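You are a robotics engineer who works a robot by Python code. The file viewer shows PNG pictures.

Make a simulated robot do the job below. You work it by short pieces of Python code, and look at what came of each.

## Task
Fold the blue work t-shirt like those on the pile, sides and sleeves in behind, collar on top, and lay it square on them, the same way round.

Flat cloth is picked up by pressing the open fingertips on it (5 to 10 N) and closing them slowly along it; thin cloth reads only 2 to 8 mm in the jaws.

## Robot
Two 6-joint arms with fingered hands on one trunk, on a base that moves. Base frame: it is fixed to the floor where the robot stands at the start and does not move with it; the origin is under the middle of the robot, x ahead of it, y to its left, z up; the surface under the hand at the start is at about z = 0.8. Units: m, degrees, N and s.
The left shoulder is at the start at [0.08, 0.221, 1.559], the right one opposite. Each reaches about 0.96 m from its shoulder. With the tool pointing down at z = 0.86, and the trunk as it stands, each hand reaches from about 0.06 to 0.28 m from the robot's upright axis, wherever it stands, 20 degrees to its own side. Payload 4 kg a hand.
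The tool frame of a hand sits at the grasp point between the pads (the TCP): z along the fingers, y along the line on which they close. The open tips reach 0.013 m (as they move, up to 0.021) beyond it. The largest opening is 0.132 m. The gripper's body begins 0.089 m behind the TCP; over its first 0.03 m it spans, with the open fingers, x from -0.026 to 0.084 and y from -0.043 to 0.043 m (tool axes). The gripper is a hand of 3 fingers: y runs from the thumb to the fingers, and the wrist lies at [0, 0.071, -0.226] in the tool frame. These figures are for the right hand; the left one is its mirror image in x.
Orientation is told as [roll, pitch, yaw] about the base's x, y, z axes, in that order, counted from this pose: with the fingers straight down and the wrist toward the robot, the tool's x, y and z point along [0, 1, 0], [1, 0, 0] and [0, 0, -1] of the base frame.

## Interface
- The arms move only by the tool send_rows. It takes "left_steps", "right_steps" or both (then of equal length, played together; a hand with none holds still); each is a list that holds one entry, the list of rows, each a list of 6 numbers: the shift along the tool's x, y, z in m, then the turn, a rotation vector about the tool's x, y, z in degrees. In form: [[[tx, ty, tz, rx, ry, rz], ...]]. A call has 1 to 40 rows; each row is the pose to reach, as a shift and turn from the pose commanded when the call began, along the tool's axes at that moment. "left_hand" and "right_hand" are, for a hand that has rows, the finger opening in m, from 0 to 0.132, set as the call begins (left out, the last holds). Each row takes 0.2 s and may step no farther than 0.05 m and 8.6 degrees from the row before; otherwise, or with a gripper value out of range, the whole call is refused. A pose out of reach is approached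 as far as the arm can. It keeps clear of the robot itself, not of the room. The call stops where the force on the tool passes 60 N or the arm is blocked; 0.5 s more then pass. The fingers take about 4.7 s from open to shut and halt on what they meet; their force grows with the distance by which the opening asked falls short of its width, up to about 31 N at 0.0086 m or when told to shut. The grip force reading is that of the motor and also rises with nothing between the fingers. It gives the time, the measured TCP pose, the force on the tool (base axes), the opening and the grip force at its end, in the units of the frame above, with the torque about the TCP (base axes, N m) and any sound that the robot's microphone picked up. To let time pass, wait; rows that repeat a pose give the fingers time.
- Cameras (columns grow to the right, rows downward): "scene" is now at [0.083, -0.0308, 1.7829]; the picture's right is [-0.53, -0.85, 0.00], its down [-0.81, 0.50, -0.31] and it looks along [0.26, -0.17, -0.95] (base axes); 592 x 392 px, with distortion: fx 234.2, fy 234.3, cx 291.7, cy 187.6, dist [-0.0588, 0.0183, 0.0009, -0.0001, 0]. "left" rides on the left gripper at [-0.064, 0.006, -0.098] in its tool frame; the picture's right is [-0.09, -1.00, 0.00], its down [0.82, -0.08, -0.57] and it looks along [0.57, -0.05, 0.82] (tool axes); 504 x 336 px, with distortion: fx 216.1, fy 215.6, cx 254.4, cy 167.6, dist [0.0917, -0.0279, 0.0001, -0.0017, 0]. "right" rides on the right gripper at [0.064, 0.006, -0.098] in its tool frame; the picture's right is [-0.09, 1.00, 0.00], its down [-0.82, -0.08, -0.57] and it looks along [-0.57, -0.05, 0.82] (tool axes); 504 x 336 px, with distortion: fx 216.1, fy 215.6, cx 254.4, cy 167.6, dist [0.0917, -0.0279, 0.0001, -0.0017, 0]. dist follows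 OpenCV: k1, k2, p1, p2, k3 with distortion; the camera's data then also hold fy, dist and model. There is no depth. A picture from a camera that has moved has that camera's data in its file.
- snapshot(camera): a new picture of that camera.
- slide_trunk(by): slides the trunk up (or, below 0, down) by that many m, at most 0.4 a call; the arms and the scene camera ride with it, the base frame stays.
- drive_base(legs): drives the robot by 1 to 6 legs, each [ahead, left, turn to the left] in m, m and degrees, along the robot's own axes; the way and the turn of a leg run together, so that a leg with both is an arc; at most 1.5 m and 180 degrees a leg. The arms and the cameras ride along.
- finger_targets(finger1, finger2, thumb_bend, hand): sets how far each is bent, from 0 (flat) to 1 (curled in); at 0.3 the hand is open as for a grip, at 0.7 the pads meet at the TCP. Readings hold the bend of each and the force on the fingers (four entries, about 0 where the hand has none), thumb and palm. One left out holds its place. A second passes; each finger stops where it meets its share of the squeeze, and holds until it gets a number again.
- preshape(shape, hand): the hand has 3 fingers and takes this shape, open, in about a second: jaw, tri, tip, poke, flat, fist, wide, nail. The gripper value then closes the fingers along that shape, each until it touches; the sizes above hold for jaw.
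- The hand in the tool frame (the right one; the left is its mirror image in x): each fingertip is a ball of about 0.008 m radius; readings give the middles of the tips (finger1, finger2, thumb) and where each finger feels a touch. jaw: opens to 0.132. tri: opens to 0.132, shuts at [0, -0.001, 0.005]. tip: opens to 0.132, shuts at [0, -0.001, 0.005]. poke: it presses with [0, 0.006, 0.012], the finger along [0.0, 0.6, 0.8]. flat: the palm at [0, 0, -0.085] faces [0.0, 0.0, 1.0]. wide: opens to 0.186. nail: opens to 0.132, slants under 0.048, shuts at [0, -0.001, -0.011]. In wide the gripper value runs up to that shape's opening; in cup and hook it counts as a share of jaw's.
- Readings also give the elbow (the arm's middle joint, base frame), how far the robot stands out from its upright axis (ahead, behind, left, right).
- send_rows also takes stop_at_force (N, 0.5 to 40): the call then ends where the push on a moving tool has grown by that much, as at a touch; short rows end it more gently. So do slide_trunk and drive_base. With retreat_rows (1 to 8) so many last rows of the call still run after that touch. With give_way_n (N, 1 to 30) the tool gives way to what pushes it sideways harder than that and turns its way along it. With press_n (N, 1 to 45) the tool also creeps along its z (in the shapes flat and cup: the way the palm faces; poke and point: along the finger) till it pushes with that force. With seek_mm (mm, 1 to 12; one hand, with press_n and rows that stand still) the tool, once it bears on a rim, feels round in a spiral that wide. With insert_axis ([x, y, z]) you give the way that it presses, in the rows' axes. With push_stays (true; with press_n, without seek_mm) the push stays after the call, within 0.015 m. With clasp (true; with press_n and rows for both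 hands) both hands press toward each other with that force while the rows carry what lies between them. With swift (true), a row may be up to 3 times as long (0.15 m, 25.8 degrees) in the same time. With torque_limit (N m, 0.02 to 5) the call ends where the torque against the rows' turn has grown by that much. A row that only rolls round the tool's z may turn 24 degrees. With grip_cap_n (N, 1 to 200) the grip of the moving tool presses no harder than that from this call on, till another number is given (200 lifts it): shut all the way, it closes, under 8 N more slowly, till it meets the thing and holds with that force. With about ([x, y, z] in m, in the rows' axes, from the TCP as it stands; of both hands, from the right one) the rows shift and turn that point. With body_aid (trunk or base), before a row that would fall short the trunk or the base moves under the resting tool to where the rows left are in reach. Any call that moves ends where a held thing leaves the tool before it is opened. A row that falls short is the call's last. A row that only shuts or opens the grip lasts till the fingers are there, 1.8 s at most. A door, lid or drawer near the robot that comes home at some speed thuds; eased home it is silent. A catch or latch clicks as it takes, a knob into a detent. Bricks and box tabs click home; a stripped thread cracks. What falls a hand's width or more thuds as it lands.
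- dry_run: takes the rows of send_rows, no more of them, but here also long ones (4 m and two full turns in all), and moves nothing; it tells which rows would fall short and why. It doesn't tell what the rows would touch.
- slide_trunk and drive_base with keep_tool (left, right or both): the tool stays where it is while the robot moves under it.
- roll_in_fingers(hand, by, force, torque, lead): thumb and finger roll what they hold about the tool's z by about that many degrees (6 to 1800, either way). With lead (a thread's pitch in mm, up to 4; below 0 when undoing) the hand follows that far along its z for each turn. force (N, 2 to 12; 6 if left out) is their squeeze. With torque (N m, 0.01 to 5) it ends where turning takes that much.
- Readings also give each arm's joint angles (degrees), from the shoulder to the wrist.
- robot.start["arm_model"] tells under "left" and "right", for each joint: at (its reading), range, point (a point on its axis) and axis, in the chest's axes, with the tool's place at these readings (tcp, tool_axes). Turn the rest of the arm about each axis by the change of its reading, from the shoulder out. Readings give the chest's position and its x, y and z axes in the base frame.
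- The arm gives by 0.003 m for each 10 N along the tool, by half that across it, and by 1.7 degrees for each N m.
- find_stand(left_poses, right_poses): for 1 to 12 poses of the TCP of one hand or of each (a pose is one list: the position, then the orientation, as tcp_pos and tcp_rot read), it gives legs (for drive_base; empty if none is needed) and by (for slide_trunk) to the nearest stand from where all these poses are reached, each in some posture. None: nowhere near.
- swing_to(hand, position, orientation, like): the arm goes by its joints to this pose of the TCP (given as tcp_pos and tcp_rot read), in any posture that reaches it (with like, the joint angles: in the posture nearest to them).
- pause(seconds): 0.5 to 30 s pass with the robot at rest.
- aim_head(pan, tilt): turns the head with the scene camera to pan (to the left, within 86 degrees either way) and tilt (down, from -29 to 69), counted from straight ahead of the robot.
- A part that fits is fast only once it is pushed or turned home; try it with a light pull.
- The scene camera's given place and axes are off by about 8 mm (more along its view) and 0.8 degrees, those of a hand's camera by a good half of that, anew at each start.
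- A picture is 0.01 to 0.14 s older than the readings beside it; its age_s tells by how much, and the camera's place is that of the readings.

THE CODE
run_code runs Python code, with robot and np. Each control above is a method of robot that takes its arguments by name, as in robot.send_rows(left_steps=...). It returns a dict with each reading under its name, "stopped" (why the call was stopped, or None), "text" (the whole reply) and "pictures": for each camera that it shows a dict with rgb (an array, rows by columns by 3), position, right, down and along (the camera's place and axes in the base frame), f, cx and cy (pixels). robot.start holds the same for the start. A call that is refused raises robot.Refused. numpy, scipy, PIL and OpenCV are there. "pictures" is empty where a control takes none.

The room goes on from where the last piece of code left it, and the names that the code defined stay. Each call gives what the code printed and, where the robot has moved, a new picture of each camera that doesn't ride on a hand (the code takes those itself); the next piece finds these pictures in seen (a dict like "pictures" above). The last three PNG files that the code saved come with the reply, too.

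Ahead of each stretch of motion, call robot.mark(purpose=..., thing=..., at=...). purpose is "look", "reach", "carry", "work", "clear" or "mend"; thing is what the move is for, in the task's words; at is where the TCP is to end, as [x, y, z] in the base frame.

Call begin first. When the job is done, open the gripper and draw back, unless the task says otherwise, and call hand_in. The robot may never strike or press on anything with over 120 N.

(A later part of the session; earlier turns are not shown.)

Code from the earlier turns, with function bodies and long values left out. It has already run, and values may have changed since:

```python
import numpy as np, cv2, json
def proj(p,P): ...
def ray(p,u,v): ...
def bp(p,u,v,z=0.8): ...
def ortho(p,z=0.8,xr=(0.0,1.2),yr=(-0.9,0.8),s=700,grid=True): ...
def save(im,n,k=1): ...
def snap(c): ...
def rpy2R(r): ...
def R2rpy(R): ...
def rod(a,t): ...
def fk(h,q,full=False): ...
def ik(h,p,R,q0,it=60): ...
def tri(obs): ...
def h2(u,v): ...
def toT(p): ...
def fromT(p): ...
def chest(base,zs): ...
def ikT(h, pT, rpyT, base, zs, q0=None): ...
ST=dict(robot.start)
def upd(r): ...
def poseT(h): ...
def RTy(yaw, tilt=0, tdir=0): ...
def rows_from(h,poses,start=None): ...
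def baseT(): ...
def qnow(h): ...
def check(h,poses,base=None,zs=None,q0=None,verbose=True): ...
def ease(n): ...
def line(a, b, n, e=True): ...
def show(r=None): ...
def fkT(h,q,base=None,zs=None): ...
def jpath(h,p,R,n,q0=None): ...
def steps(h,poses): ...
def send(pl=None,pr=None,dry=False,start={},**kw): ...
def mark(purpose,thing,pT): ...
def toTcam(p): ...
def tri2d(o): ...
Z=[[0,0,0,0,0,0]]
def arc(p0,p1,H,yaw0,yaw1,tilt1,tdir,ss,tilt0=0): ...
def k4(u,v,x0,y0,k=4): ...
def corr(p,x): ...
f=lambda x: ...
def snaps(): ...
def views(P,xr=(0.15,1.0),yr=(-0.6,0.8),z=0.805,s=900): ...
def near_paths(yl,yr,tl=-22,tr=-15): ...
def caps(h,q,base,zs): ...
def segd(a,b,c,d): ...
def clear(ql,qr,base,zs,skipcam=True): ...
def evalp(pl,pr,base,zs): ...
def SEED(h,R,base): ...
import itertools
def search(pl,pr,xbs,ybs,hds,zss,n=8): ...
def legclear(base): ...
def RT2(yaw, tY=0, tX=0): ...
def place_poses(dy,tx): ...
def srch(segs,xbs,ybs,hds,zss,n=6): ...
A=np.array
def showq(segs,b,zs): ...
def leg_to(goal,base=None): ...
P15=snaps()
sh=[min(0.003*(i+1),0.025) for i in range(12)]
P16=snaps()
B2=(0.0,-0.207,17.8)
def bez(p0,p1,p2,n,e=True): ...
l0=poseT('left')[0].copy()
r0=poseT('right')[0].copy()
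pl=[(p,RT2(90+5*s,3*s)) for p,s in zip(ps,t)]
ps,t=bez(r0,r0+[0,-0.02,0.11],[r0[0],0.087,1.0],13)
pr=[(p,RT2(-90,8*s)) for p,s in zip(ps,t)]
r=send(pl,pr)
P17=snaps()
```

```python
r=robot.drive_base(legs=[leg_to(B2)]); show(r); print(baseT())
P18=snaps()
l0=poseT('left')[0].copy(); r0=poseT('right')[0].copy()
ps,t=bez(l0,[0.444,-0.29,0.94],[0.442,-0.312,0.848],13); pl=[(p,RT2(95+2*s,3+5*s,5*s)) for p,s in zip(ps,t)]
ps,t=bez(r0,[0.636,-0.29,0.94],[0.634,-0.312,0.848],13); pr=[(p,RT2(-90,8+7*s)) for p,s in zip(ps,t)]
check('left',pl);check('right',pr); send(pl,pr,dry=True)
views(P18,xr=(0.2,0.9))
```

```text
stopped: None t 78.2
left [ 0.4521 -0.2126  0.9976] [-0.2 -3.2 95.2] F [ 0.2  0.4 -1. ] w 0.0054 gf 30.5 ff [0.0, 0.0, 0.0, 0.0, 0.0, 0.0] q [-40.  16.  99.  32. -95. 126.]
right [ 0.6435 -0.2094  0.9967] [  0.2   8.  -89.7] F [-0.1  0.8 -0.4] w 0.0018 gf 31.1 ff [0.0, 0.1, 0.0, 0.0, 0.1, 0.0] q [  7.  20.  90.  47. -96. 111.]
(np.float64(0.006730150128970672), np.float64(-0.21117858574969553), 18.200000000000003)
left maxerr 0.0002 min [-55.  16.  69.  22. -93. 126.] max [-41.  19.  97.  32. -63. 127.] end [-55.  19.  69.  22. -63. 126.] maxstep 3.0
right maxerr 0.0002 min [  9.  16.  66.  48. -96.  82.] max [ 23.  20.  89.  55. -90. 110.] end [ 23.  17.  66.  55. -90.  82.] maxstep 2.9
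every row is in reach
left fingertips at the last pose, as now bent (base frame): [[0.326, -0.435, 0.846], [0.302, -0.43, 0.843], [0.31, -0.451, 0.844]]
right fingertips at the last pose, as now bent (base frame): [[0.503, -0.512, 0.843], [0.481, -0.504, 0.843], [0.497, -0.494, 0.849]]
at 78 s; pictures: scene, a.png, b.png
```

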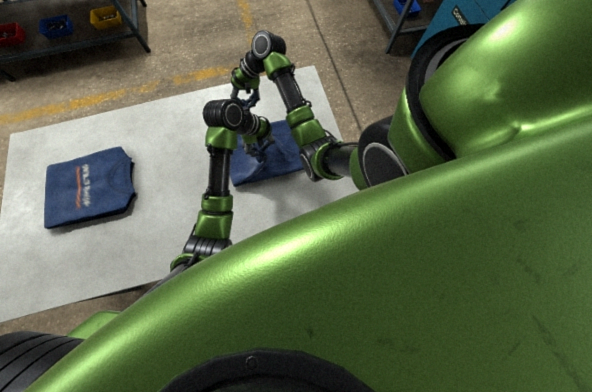

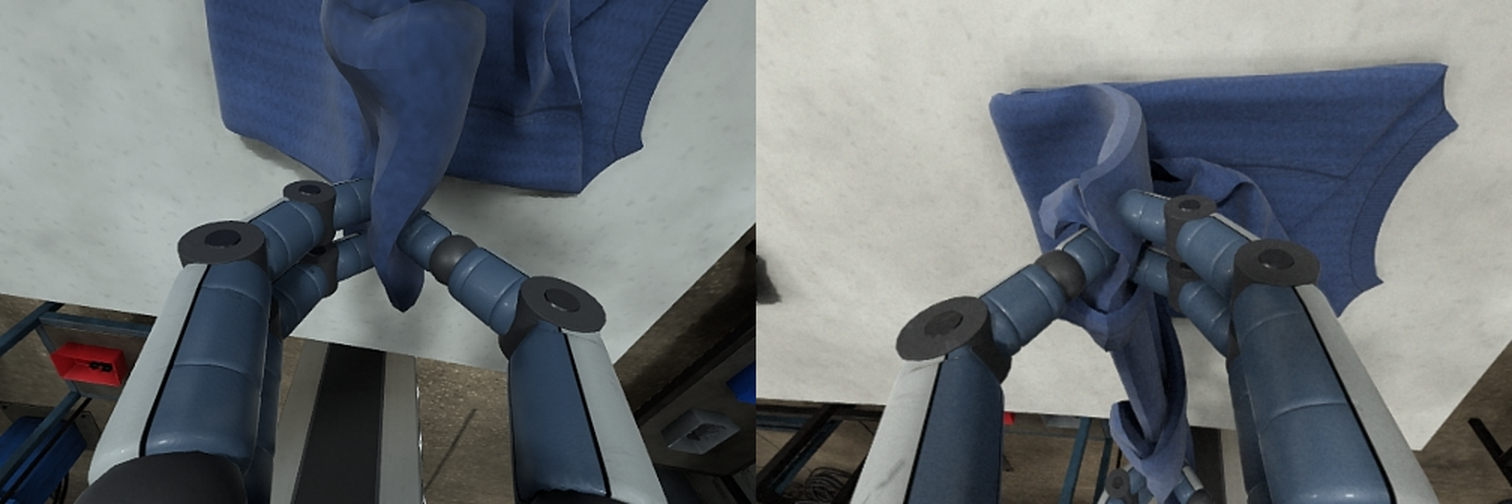

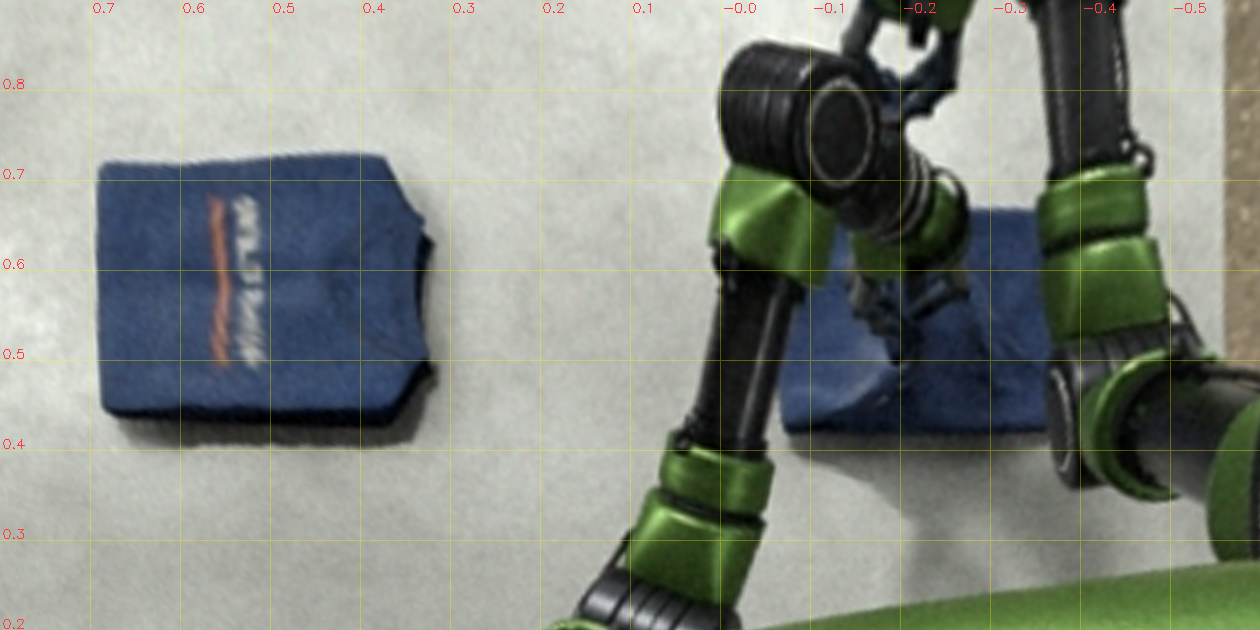

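```python
save(np.hstack([ortho(P18['left'],z=0.808,xr=(0.35,0.75),yr=(-0.47,0.02),s=1600),ortho(P18['right'],z=0.808,xr=(0.35,0.75),yr=(-0.47,0.02),s=1600)]),'c.png')
def k15(u,v): return ((u+.5)/1.5-.5,(v+.5)/1.5-.5)
for n,c,u,v,z in [('fold far','right',990-756,100,0.812),('fold near','left',222,125,0.812),('neck far','right',1459-756,125,0.803),('neck near','right',1383-756,283,0.803),('neck near','left',643,148,0.803),('sh far','right',1447-756,66,0.805),('sh near','left',581,192,0.805)]:
    print(n,np.round(bp(P18[c],*k15(u,v),z),3))
```

```text
fold far [ 0.662 -0.06   0.812]
fold near [ 0.418 -0.071  0.812]
neck far [ 0.619 -0.417  0.803]
neck near [ 0.466 -0.416  0.803]
neck near [ 0.465 -0.42   0.803]
sh far [ 0.659 -0.393  0.805]
sh near [ 0.42  -0.392  0.805]
at 78 s; pictures: c.png
```

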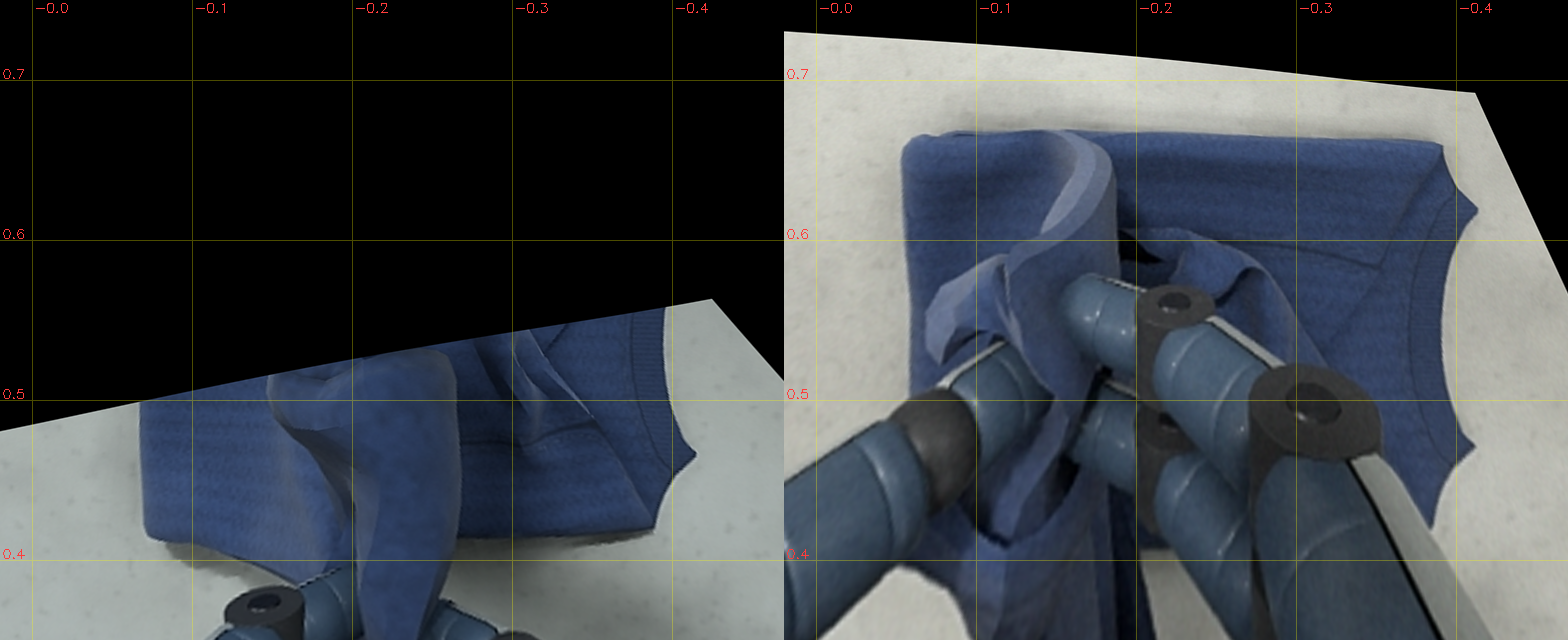

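```python
ps,t=bez(l0,[0.446,-0.277,0.93],[0.444,-0.315,0.844],13); pl=[(p,RT2(95+2*s,3+5*s,5*s)) for p,s in zip(ps,t)]
ps,t=bez(r0,[0.638,-0.275,0.93],[0.636,-0.313,0.846],13); pr=[(p,RT2(-90,8+7*s)) for p,s in zip(ps,t)]
r=send(pl,pr)
P19=snaps(); views(P19,xr=(0.2,0.9))
```

```text
stopped: None t 81.6
left [ 0.4439 -0.3142  0.8445] [-5.9 -7.3 97.4] F [0.1 0.  0. ] w 0.0055 gf 30.8 ff [0.1, 0.0, 0.1, 0.0, 0.1, 0.0] q [-54.  19.  69.  22. -62. 126.]
right [ 0.6362 -0.3117  0.846 ] [  0.1  14.9 -90. ] F [-0.7  0.9  0.4] w 0.0019 gf 31.0 ff [0.0, 0.0, 0.0, 0.0, 0.1, 0.0] q [ 22.  18.  66.  55. -90.  82.]
at 82 s; pictures: scene, a.png, b.png
```

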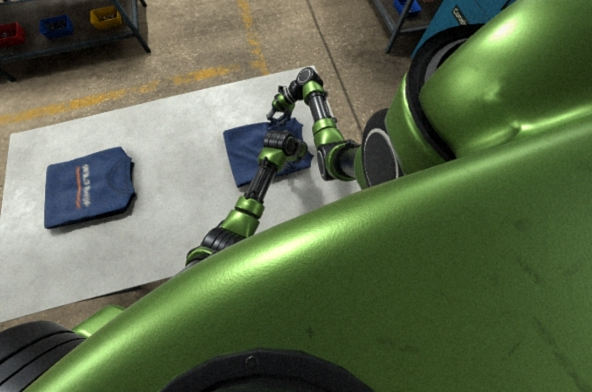

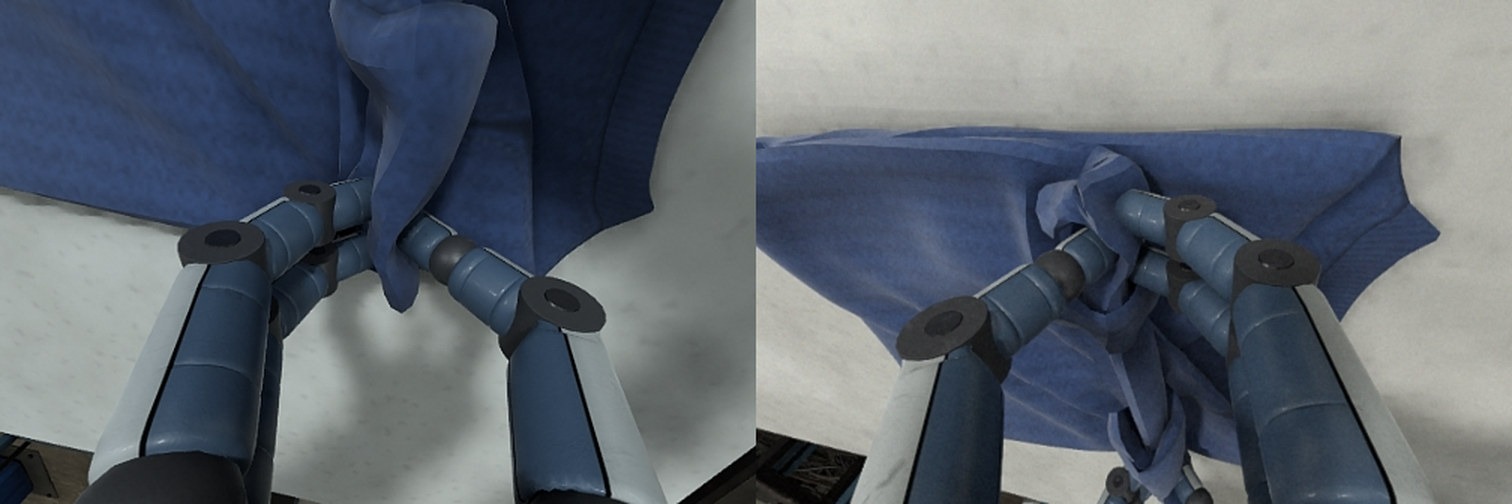

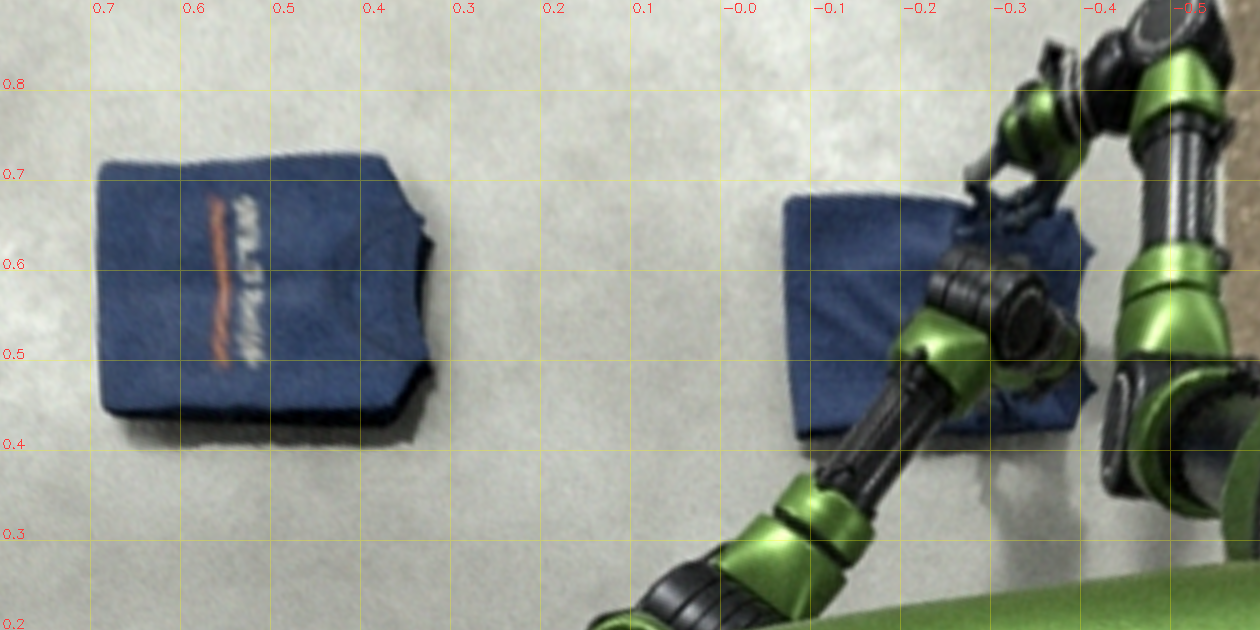

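```python
def seq(keys,ns):
    out=[]
    for a,b,n in zip(keys,keys[1:],ns):
        for s in np.arange(1,n+1)/n:
            v=[A(x,float)*(1-s)+A(y,float)*s for x,y in zip(a,b)]; out.append((v[0],RT2(*v[1:])))
    return out
pl=seq([([0.444,-0.3145,0.8445],97,8,5),([0.445,-0.339,0.842],99,4,7),([0.447,-0.418,0.839],102,-3,10),([0.447,-0.42,0.885],100,0,10)],[8,8,3])
pr=seq([([0.636,-0.312,0.846],-90,15,0),([0.637,-0.337,0.843],-90,7,-2),([0.638,-0.420,0.839],-88,0,-6),([0.638,-0.425,0.885],-88,3,-6)],[8,8,3])
ql,_=check('left',pl);qr,_=check('right',pr);print(np.round([clear(a,c,baseT(),1.47) for a,c in zip(ql,qr)],3))
send(pl,pr,dry=True)
```

```text
left maxerr 0.0002 min [-63.  19.  56.  21. -61. 126.] max [-55.  25.  68.  28. -41. 133.] end [-63.  25.  64.  21. -51. 133.] maxstep 3.4
right maxerr 0.0002 min [  23.   18.   59.   38. -104.   80.] max [ 30.  24.  67.  54. -90.  84.] end [  30.   23.   67.   42. -104.   84.] maxstep 3.0
[ 0.04   0.039  0.038  0.036  0.035  0.034  0.033  0.031  0.029  0.027
  0.024  0.021  0.018  0.016  0.014  0.013 -0.    -0.011 -0.021]
every row is in reach
left fingertips at the last pose, as now bent (base frame): [[0.294, -0.538, 0.882], [0.27, -0.536, 0.877], [0.278, -0.556, 0.882]]
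right fingertips at the last pose, as now bent (base frame): [[0.468, -0.621, 0.879], [0.445, -0.614, 0.882], [0.461, -0.603, 0.883]]
at 82 s; pictures: scene
```

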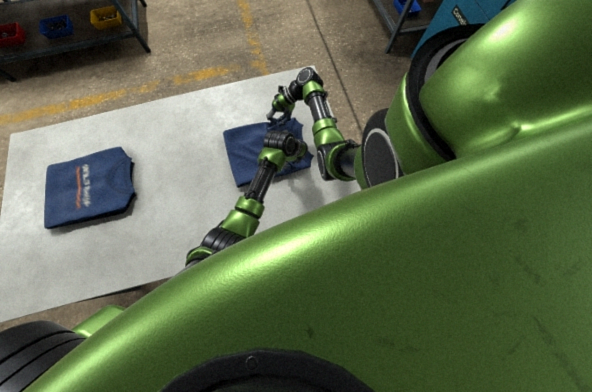

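```python
best=[]
for lt,lx,ly,rt,rx,ry in itertools.product([-10,-5],[5,12],[95,105],[-3,3],[0,6],[-95,-85]):
    pl_=[(A([0.447,-0.418,0.841]),RT2(ly,lt,lx)),(A([0.447,-0.41,0.885]),RT2(ly,lt,lx))]; pr_=[(A([0.638,-0.42,0.84]),RT2(ry,rt,rx)),(A([0.638,-0.42,0.885]),RT2(ry,rt,rx))]
    ql,e1=check('left',pl_,verbose=False);qr,e2=check('right',pr_,verbose=False)
    best.append((round(min(clear(a,c,baseT(),1.47) for a,c in zip(ql,qr)),3),round(max(e1.max(),e2.max()),4),lt,lx,ly,rt,rx,ry))
for b in sorted(best,reverse=True)[:10]: print(b)
```

```text
(np.float64(0.027), np.float64(0.0002), -10, 5, 95, 3, 6, -95)
(np.float64(0.026), np.float64(0.0002), -10, 5, 105, 3, 6, -95)
(np.float64(0.025), np.float64(0.0002), -10, 5, 105, 3, 0, -85)
(np.float64(0.025), np.float64(0.0002), -10, 5, 95, 3, 6, -85)
(np.float64(0.025), np.float64(0.0002), -10, 5, 95, 3, 0, -85)
(np.float64(0.025), np.float64(0.0001), -10, 12, 95, 3, 0, -85)
(np.float64(0.024), np.float64(0.0002), -10, 5, 105, 3, 6, -85)
(np.float64(0.024), np.float64(0.0002), -10, 5, 105, 3, 0, -95)
(np.float64(0.024), np.float64(0.0002), -10, 5, 95, 3, 0, -95)
(np.float64(0.023), np.float64(0.0001), -10, 12, 95, 3, 0, -95)
at 82 s; pictures: none, as the robot has not moved
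```

```python
pl=seq([([0.444,-0.3145,0.8445],97,8,5),([0.445,-0.339,0.842],96,0,5),([0.447,-0.416,0.842],95,-10,5),([0.447,-0.41,0.885],95,-10,5)],[8,8,3])
pr=seq([([0.636,-0.312,0.846],-90,15,0),([0.637,-0.337,0.843],-90,8,1),([0.638,-0.418,0.838],-90,2,3),([0.638,-0.42,0.885],-90,3,3)],[8,8,3])
ql,_=check('left',pl);qr,_=check('right',pr);print(np.round([clear(a,c,baseT(),1.47) for a,c in zip(ql,qr)],3))
mark('clear','hem of the blue work t-shirt',[0.638,-0.42,0.885])
r=send(pl,pr,left_hand=0.045,right_hand=0.045)
P20=snaps(); views(P20,xr=(0.2,0.9))
```

```text
left maxerr 0.0002 min [-57.  19.  54.  23. -61. 111.] max [-54.  25.  68.  45. -48. 125.] end [-57.  23.  66.  40. -54. 118.] maxstep 4.2
right maxerr 0.0001 min [ 23.  16.  65.  42. -99.  76.] max [ 31.  18.  77.  54. -90.  82.] end [ 31.  16.  77.  43. -99.  81.] maxstep 3.1
[0.043 0.044 0.044 0.044 0.045 0.045 0.046 0.046 0.045 0.044 0.043 0.042
 0.041 0.04  0.039 0.038 0.033 0.029 0.024]
stopped: None t 86.0
left [ 0.447  -0.4099  0.8849] [-4.4 10.5 94.7] F [-0.3 -0.2 -0.8] w 0.0459 gf 0.0 ff [0.1, 0.0, 0.0, 0.0, 0.0, 0.0] q [-56.  22.  67.  40. -55. 118.]
right [ 0.6382 -0.4203  0.8851] [  3.1   2.9 -90. ] F [-0.2  1.2 -0.3] w 0.0458 gf 0.3 ff [0.0, 0.0, 0.0, 0.0, 0.0, 0.0] q [ 30.  16.  78.  43. -99.  82.]
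at 86 s; pictures: scene, a.png, b.png
```

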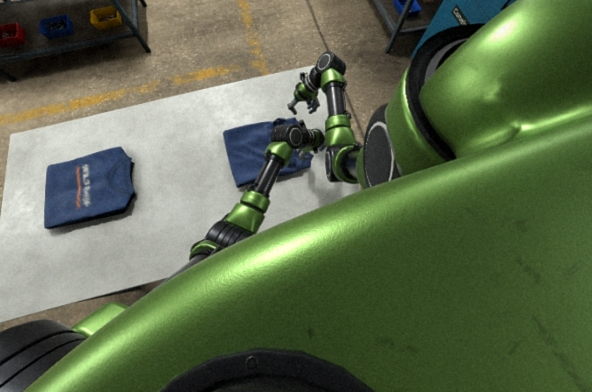

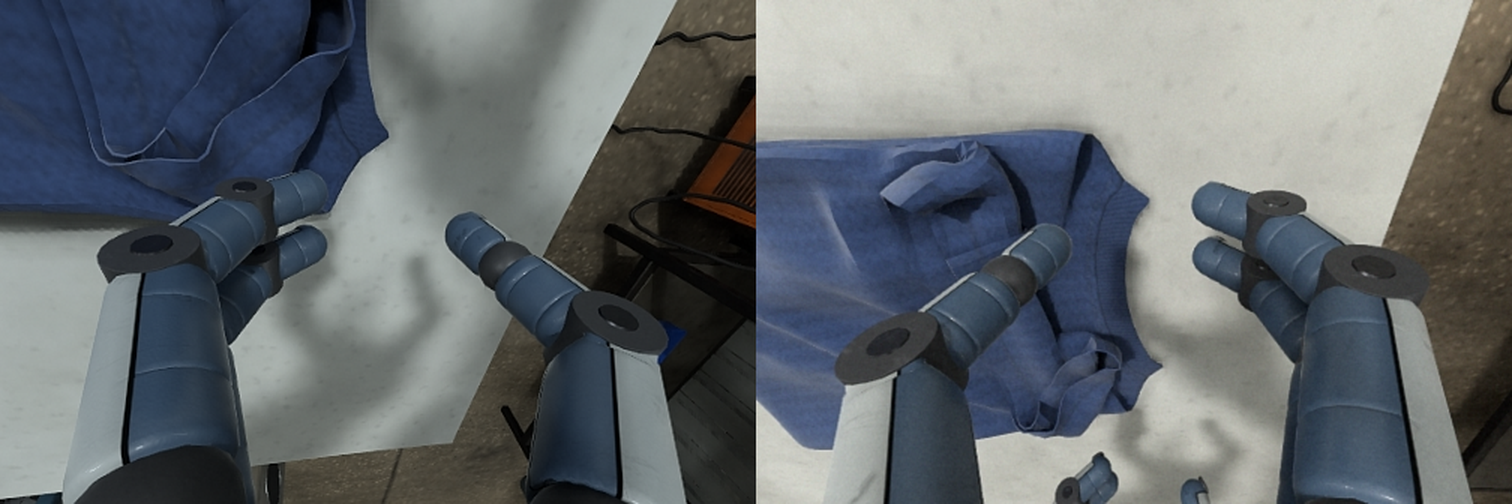

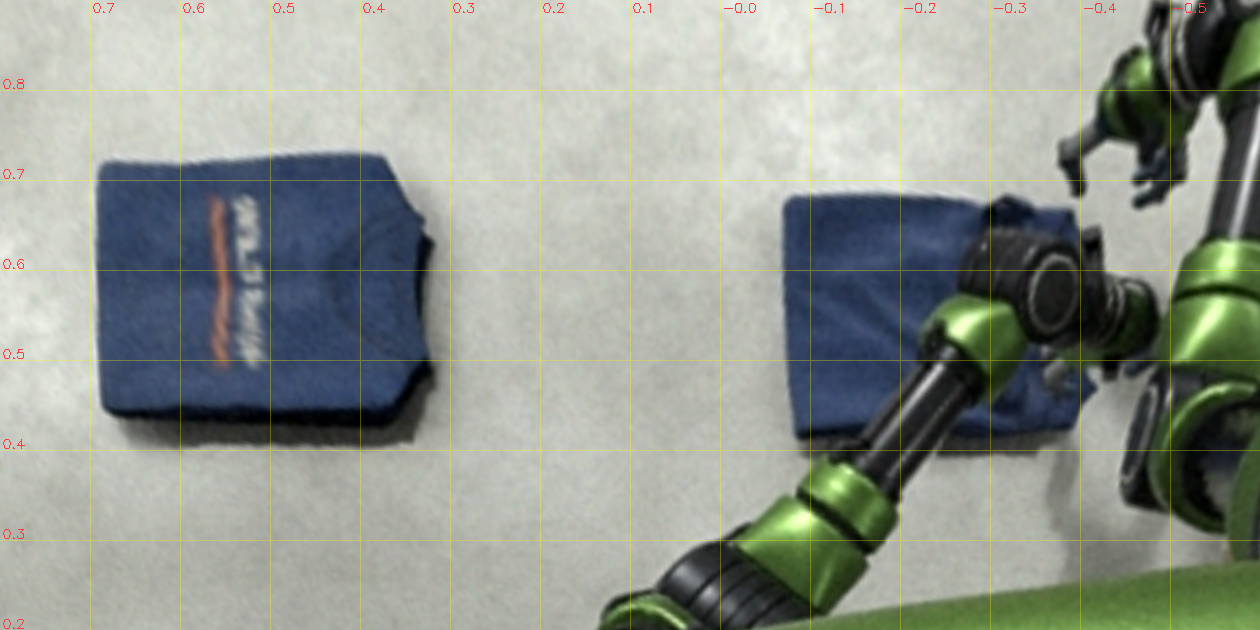

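```python
save(np.hstack([ortho(P20['left'],z=0.815,xr=(0.35,0.75),yr=(-0.47,-0.02),s=1700),ortho(P20['right'],z=0.815,xr=(0.35,0.75),yr=(-0.47,-0.02),s=1700)]),'c.png')
save(P20['right']['rgb'][60:320,0:300],'a.png',4)
save(P20['left']['rgb'][0:200,0:300],'b.png',4)
```

```text
at 86 s; pictures: c.png, a.png, b.png
```

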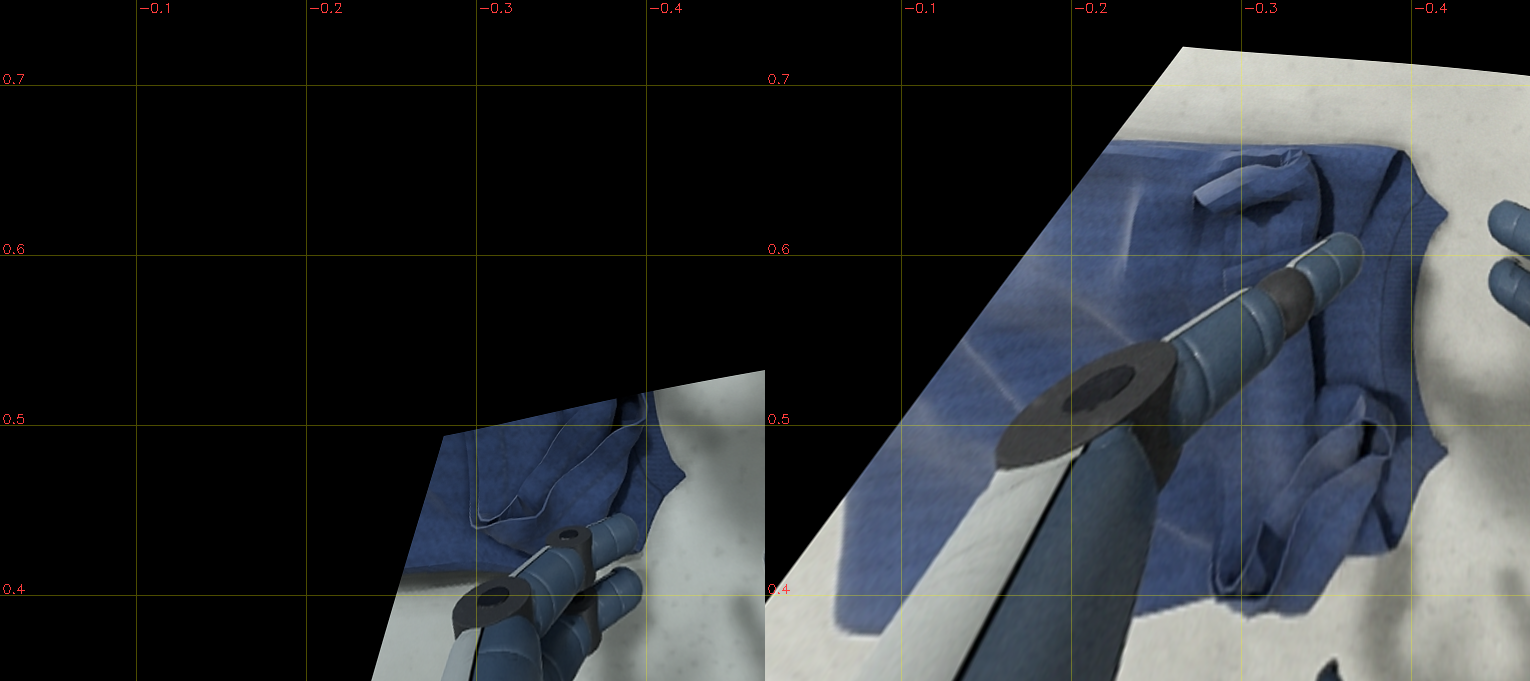

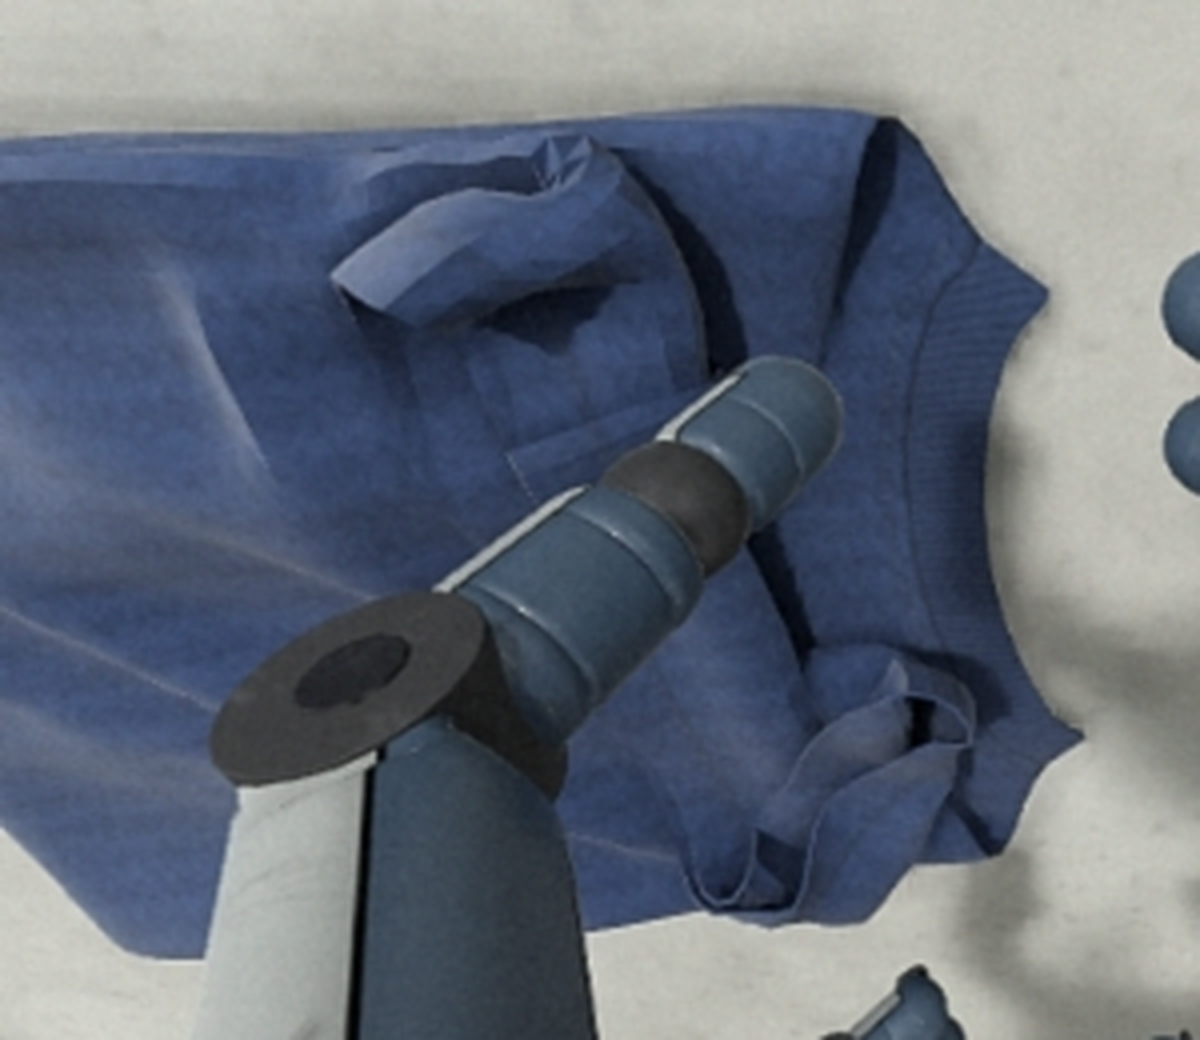

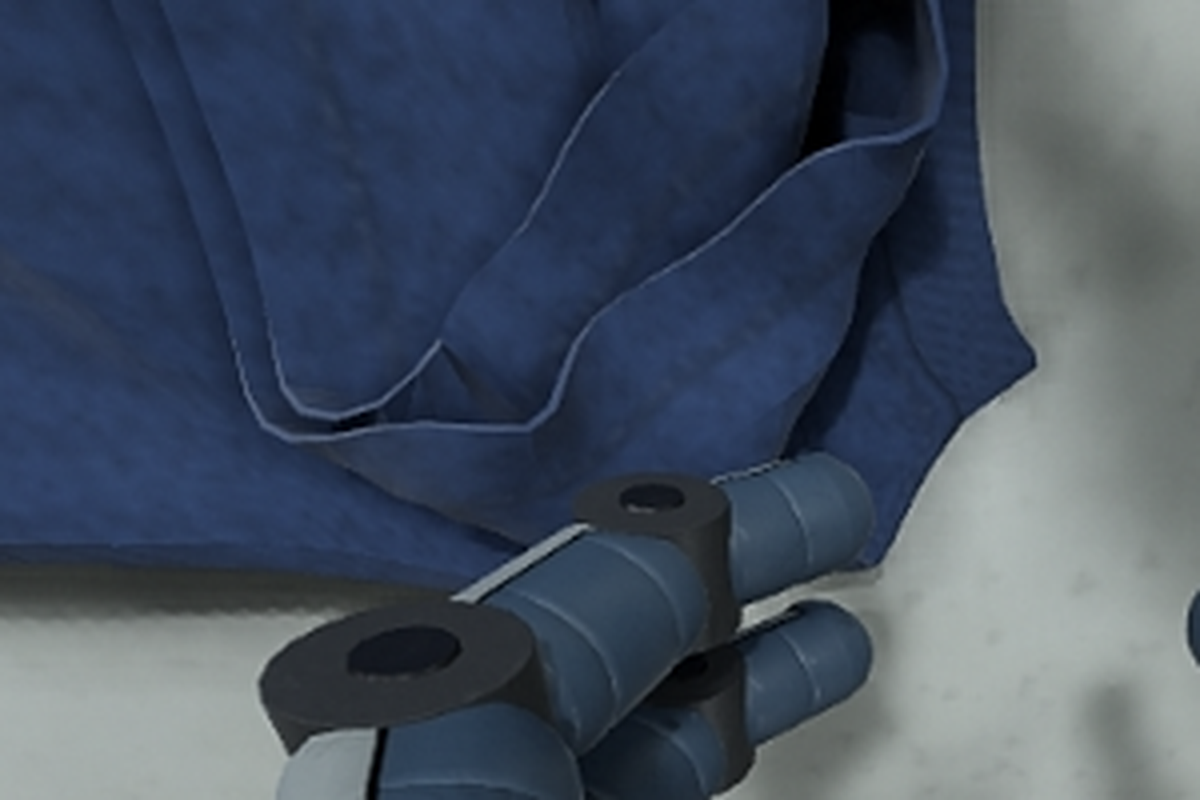

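```python
Lc,Rc=P20['left'],P20['right']
for n,a,b in [('near corner',(310,436),(720,903)),('inner peak',(440,345),(755,833)),('outer kink',(540,428),(800,908)),('seam end',(940,70),(965,705)),('neck near',(1035,362),(1083,736)),('kink2',(585,330),(813,830)),('kink3',(530,215),(795,775))]:
    X,e=tri([(Lc,*k4(*a,0,0)),(Rc,*k4(*b,0,60))]); print(n,np.round(X,3),e)
for z in [0.82,0.83,0.84,0.85]:
    print(z,[np.round(bp(Rc,*k4(u,v,0,60),z)[:2],3) for u,v in [(335,280),(385,315),(570,145),(700,300),(510,458)]])
save(P20['scene']['rgb'][100:200,210:330],'c.png',9)
```

```text
near corner [ 0.45  -0.314  0.842] [array([-3.1, -0.6]), array([ 1.2, -0.2])]
inner peak [ 0.462 -0.325  0.829] [array([-6.8, -2.2]), array([ 2.9, -0.2])]
outer kink [ 0.458 -0.343  0.849] [array([-5.5, -1.7]), array([ 2.5, -0. ])]
seam end [ 0.511 -0.395  0.827] [array([-6.1, -3.9]), array([3.4, 0.9])]
neck near [ 0.469 -0.423  0.804] [array([-2.9, -1.5]), array([2. , 0.8])]
kink2 [ 0.469 -0.346  0.833] [array([-6.7, -2.6]), array([3.1, 0.1])]
kink3 [ 0.482 -0.339  0.824] [array([-4.4, -1.8]), array([ 2. , -0.1])]
0.82 [array([ 0.638, -0.277]), array([ 0.63 , -0.283]), array([ 0.662, -0.335]), array([ 0.63, -0.35]), array([ 0.593, -0.294])]
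0.83 [array([ 0.642, -0.286]), array([ 0.634, -0.292]), array([ 0.664, -0.341]), array([ 0.634, -0.355]), array([ 0.6  , -0.302])]
0.84 [array([ 0.645, -0.296]), array([ 0.638, -0.301]), array([ 0.666, -0.347]), array([ 0.638, -0.36 ]), array([ 0.606, -0.311])]
0.85 [array([ 0.649, -0.305]), array([ 0.642, -0.31 ]), array([ 0.668, -0.352]), array([ 0.642, -0.365]), array([ 0.612, -0.319])]
at 86 s; pictures: c.png
```

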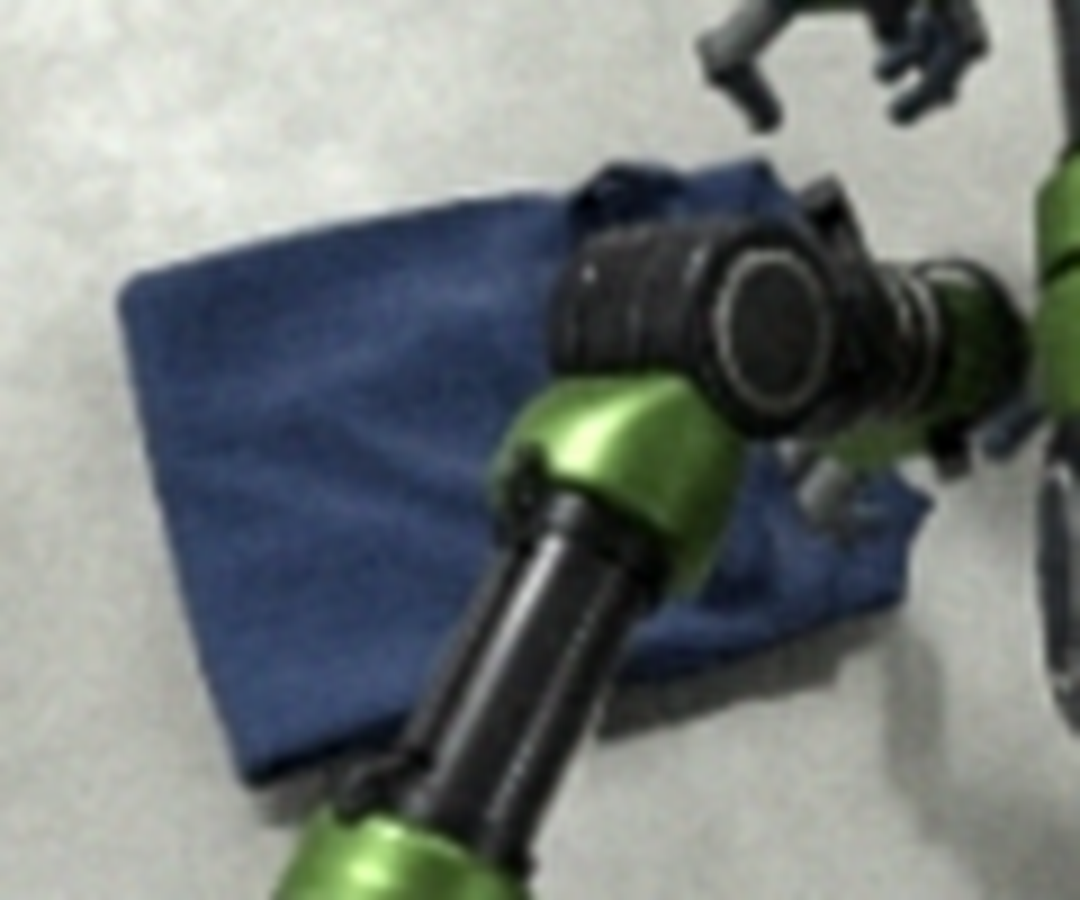

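```python
mark('reach','fold edge of the blue work t-shirt',[0.642,-0.10,0.825])
l0=poseT('left')[0].copy(); r0=poseT('right')[0].copy()
ps,t=bez(l0,[0.446,-0.25,0.92],[0.445,-0.11,0.875],12); pl=[(p,RT2(95-5*s,-10+7*s,5-5*s)) for p,s in zip(ps,t)]
ps,t=bez(r0,[0.64,-0.27,0.92],[0.642,-0.10,0.875],12); pr=[(p,RT2(-90+5*s,3-6*s,3-3*s)) for p,s in zip(ps,t)]
ql,_=check('left',pl);qr,_=check('right',pr);print(np.round([clear(a,c,baseT(),1.47) for a,c in zip(ql,qr)],3),steps('left',pl),steps('right',pr))
r=send(pl,pr,left_hand=0.054,right_hand=0.054)
P21=snaps(); views(P21,xr=(0.2,0.9))
save(np.hstack([ortho(P21['left'],z=0.81,xr=(0.35,0.75),yr=(-0.3,0.02),s=2000),ortho(P21['right'],z=0.81,xr=(0.35,0.75),yr=(-0.4,0.02),s=2000)]),'c.png')
```

```text
left maxerr 0.0001 min [-55.   8.  69.  40. -89.  98.] max [-25.  21.  88.  43. -57. 118.] end [-25.   8.  87.  43. -89.  98.] maxstep 3.8
right maxerr 0.0001 min [ -7.  15.  59.  36. -99.  83.] max [ 29.  28.  81.  43. -76. 105.] end [ -7.  28.  59.  36. -76. 105.] maxstep 4.3
[0.027 0.032 0.037 0.045 0.054 0.063 0.072 0.078 0.077 0.077 0.077 0.077] (np.float64(0.0312810308588774), np.float64(1.0238275042822833)) (np.float64(0.03344538621035115), np.float64(0.8715128115732677))
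stopped: None t 89.8
left [ 0.4451 -0.1095  0.8751] [ 0.   3.2 89.9] F [-0.   0.1 -0.3] w 0.0538 gf 0.1 ff [0.1, 0.0, 0.0, 0.0, 0.1, 0.0] q [-24.   8.  88.  43. -90.  98.]
right [ 0.6413 -0.1009  0.8756] [ -0.4  -2.8 -85. ] F [-0.1  1.   0.1] w 0.0532 gf 0.0 ff [0.0, 0.0, 0.0, 0.1, 0.0, 0.1] q [ -8.  28.  59.  36. -76. 106.]
at 90 s; pictures: scene, a.png, b.png, c.png
```

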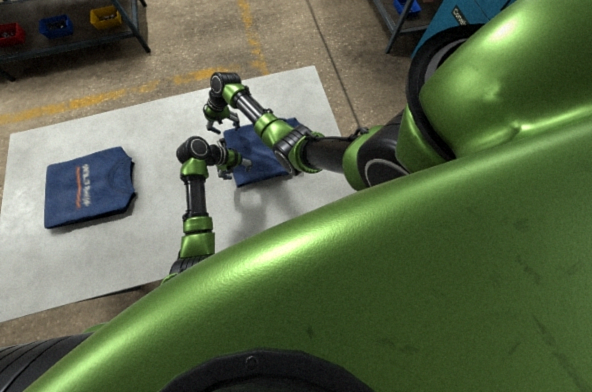

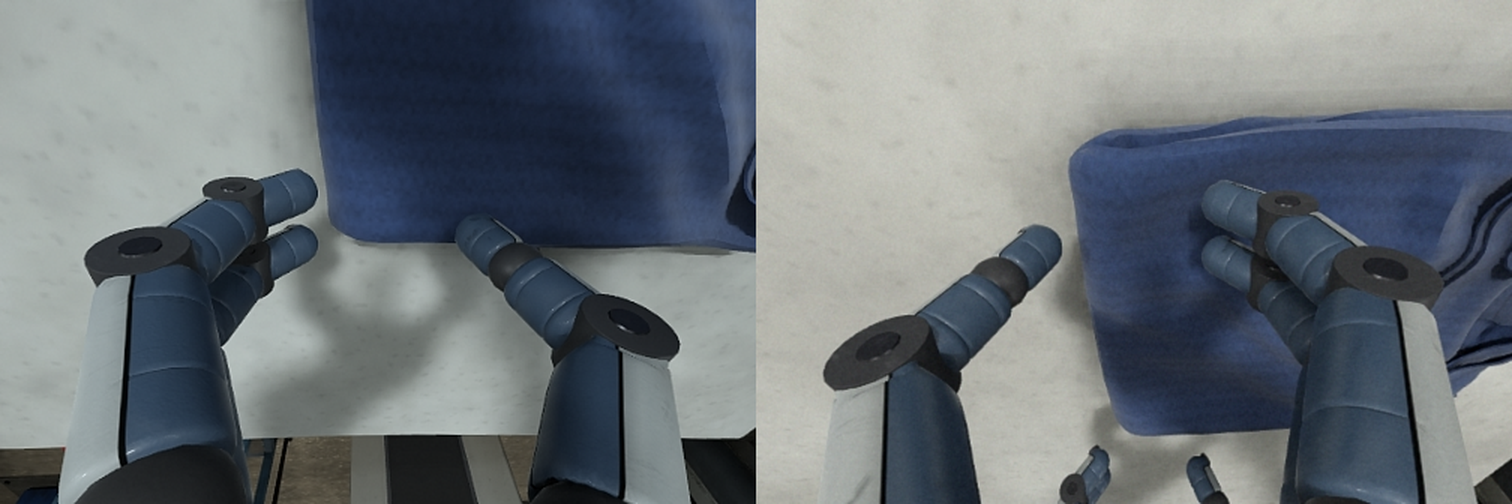

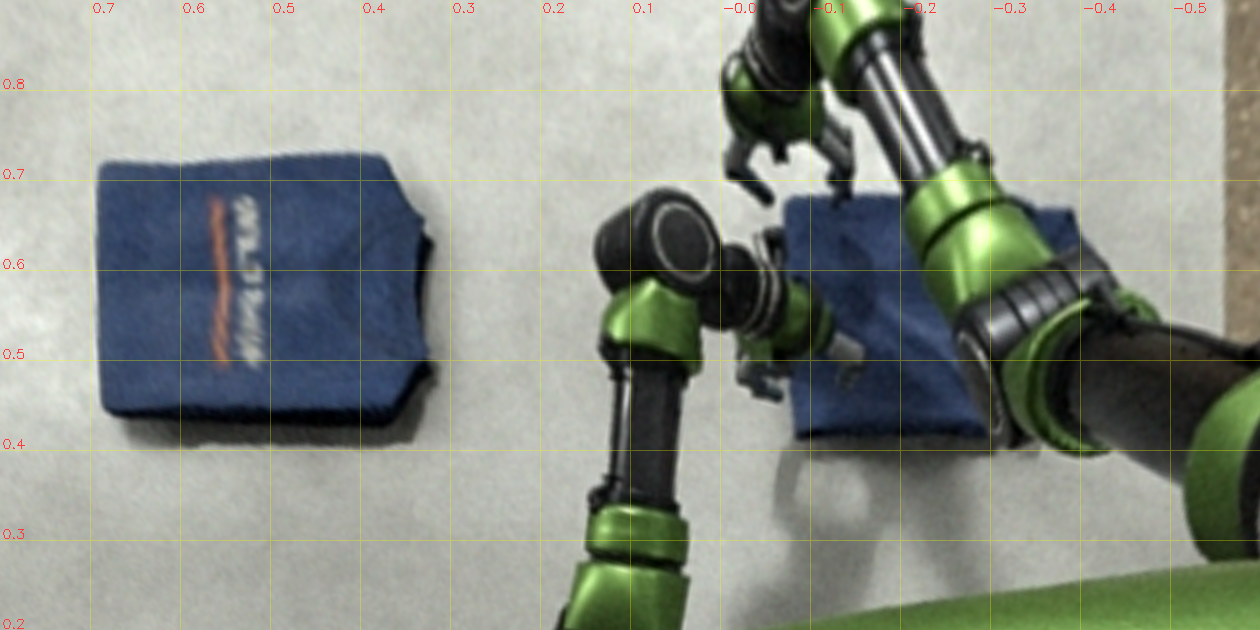

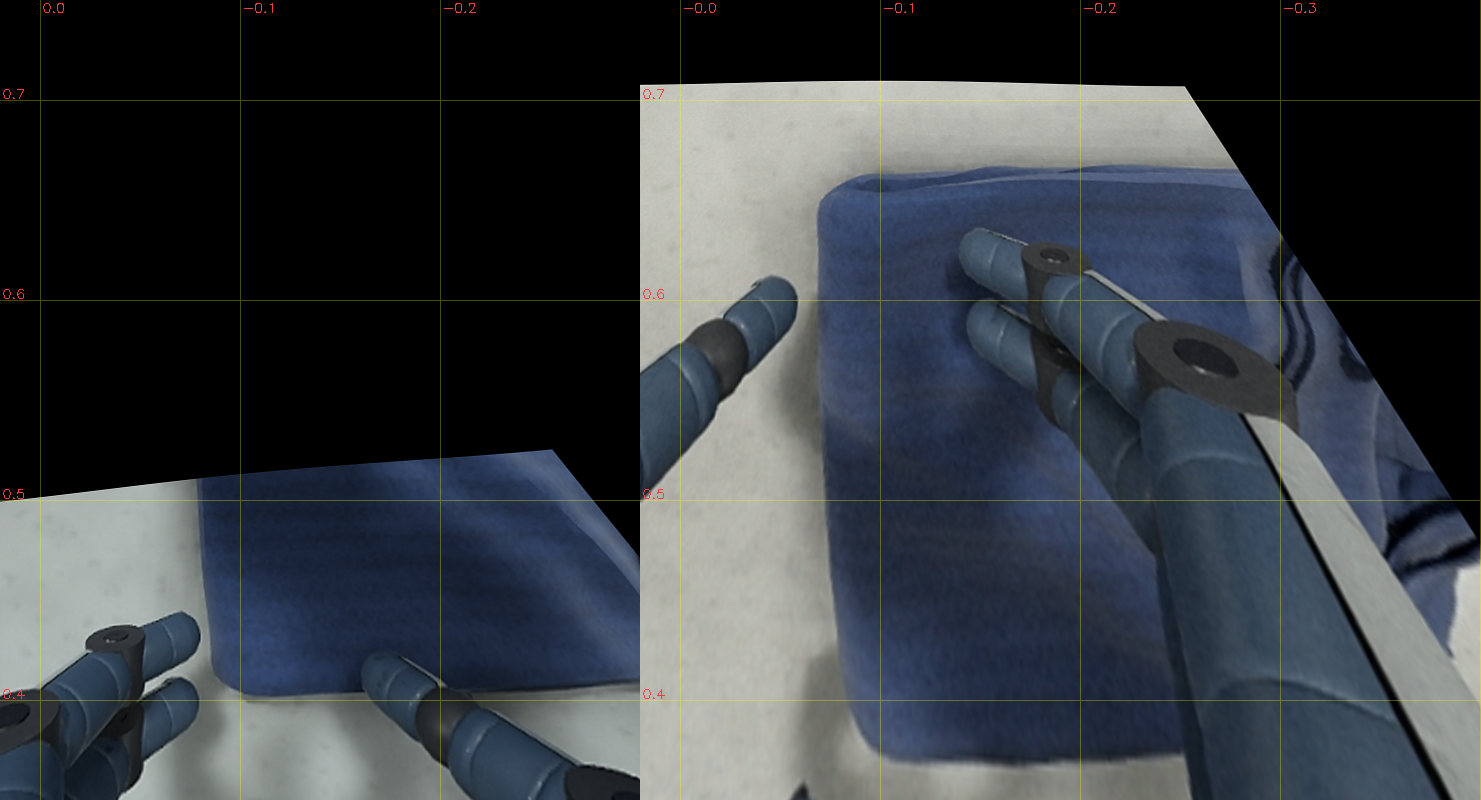

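```python
pl=seq([(poseT('left')[0],90,-3,0),([0.448,-0.120,0.829],92,-3,0)],[6]); pr=seq([(poseT('right')[0],-85,-3,0),([0.636,-0.107,0.829],-85,-3,0)],[6])
r=send(pl,pr)
r=robot.send_rows(left_steps=[Z*5],right_steps=[Z*5],press_n=7); show(r)
P22=snaps(); views(P22,xr=(0.2,0.9))
```

```text
stopped: None t 91.6
left [ 0.4481 -0.1199  0.8293] [ 0.4  2.8 91.8] F [ 0.3 -0.1  0. ] w 0.0538 gf 0.1 ff [0.0, 0.0, 0.1, 0.0, 0.1, 0.0] q [-26.   9.  79.  43. -82.  96.]
right [ 0.6363 -0.1068  0.8291] [ -0.4  -2.8 -85. ] F [-0.1  0.7  1.1] w 0.0532 gf 0.1 ff [0.0, 0.0, 0.0, 0.0, 0.0, 0.1] q [ -8.  29.  50.  37. -69. 100.]
stopped: None t 93.2
left [ 0.4485 -0.1203  0.8216] [ 0.2  2.6 91.8] F [-1.8 -0.5  5.4] w 0.0537 gf 0.0 ff [0.0, 0.1, 0.0, 0.1, 0.0, 0.0] q [-26.   9.  77.  43. -81.  95.]
right [ 0.6359 -0.1069  0.8228] [ -0.3  -2.8 -85. ] F [-0.3  0.6  1.9] w 0.0537 gf 0.0 ff [0.0, 0.0, 0.0, 0.0, 0.0, 0.0] q [ -8.  30.  48.  38. -68.  99.]
at 93 s; pictures: scene, a.png, b.png
```

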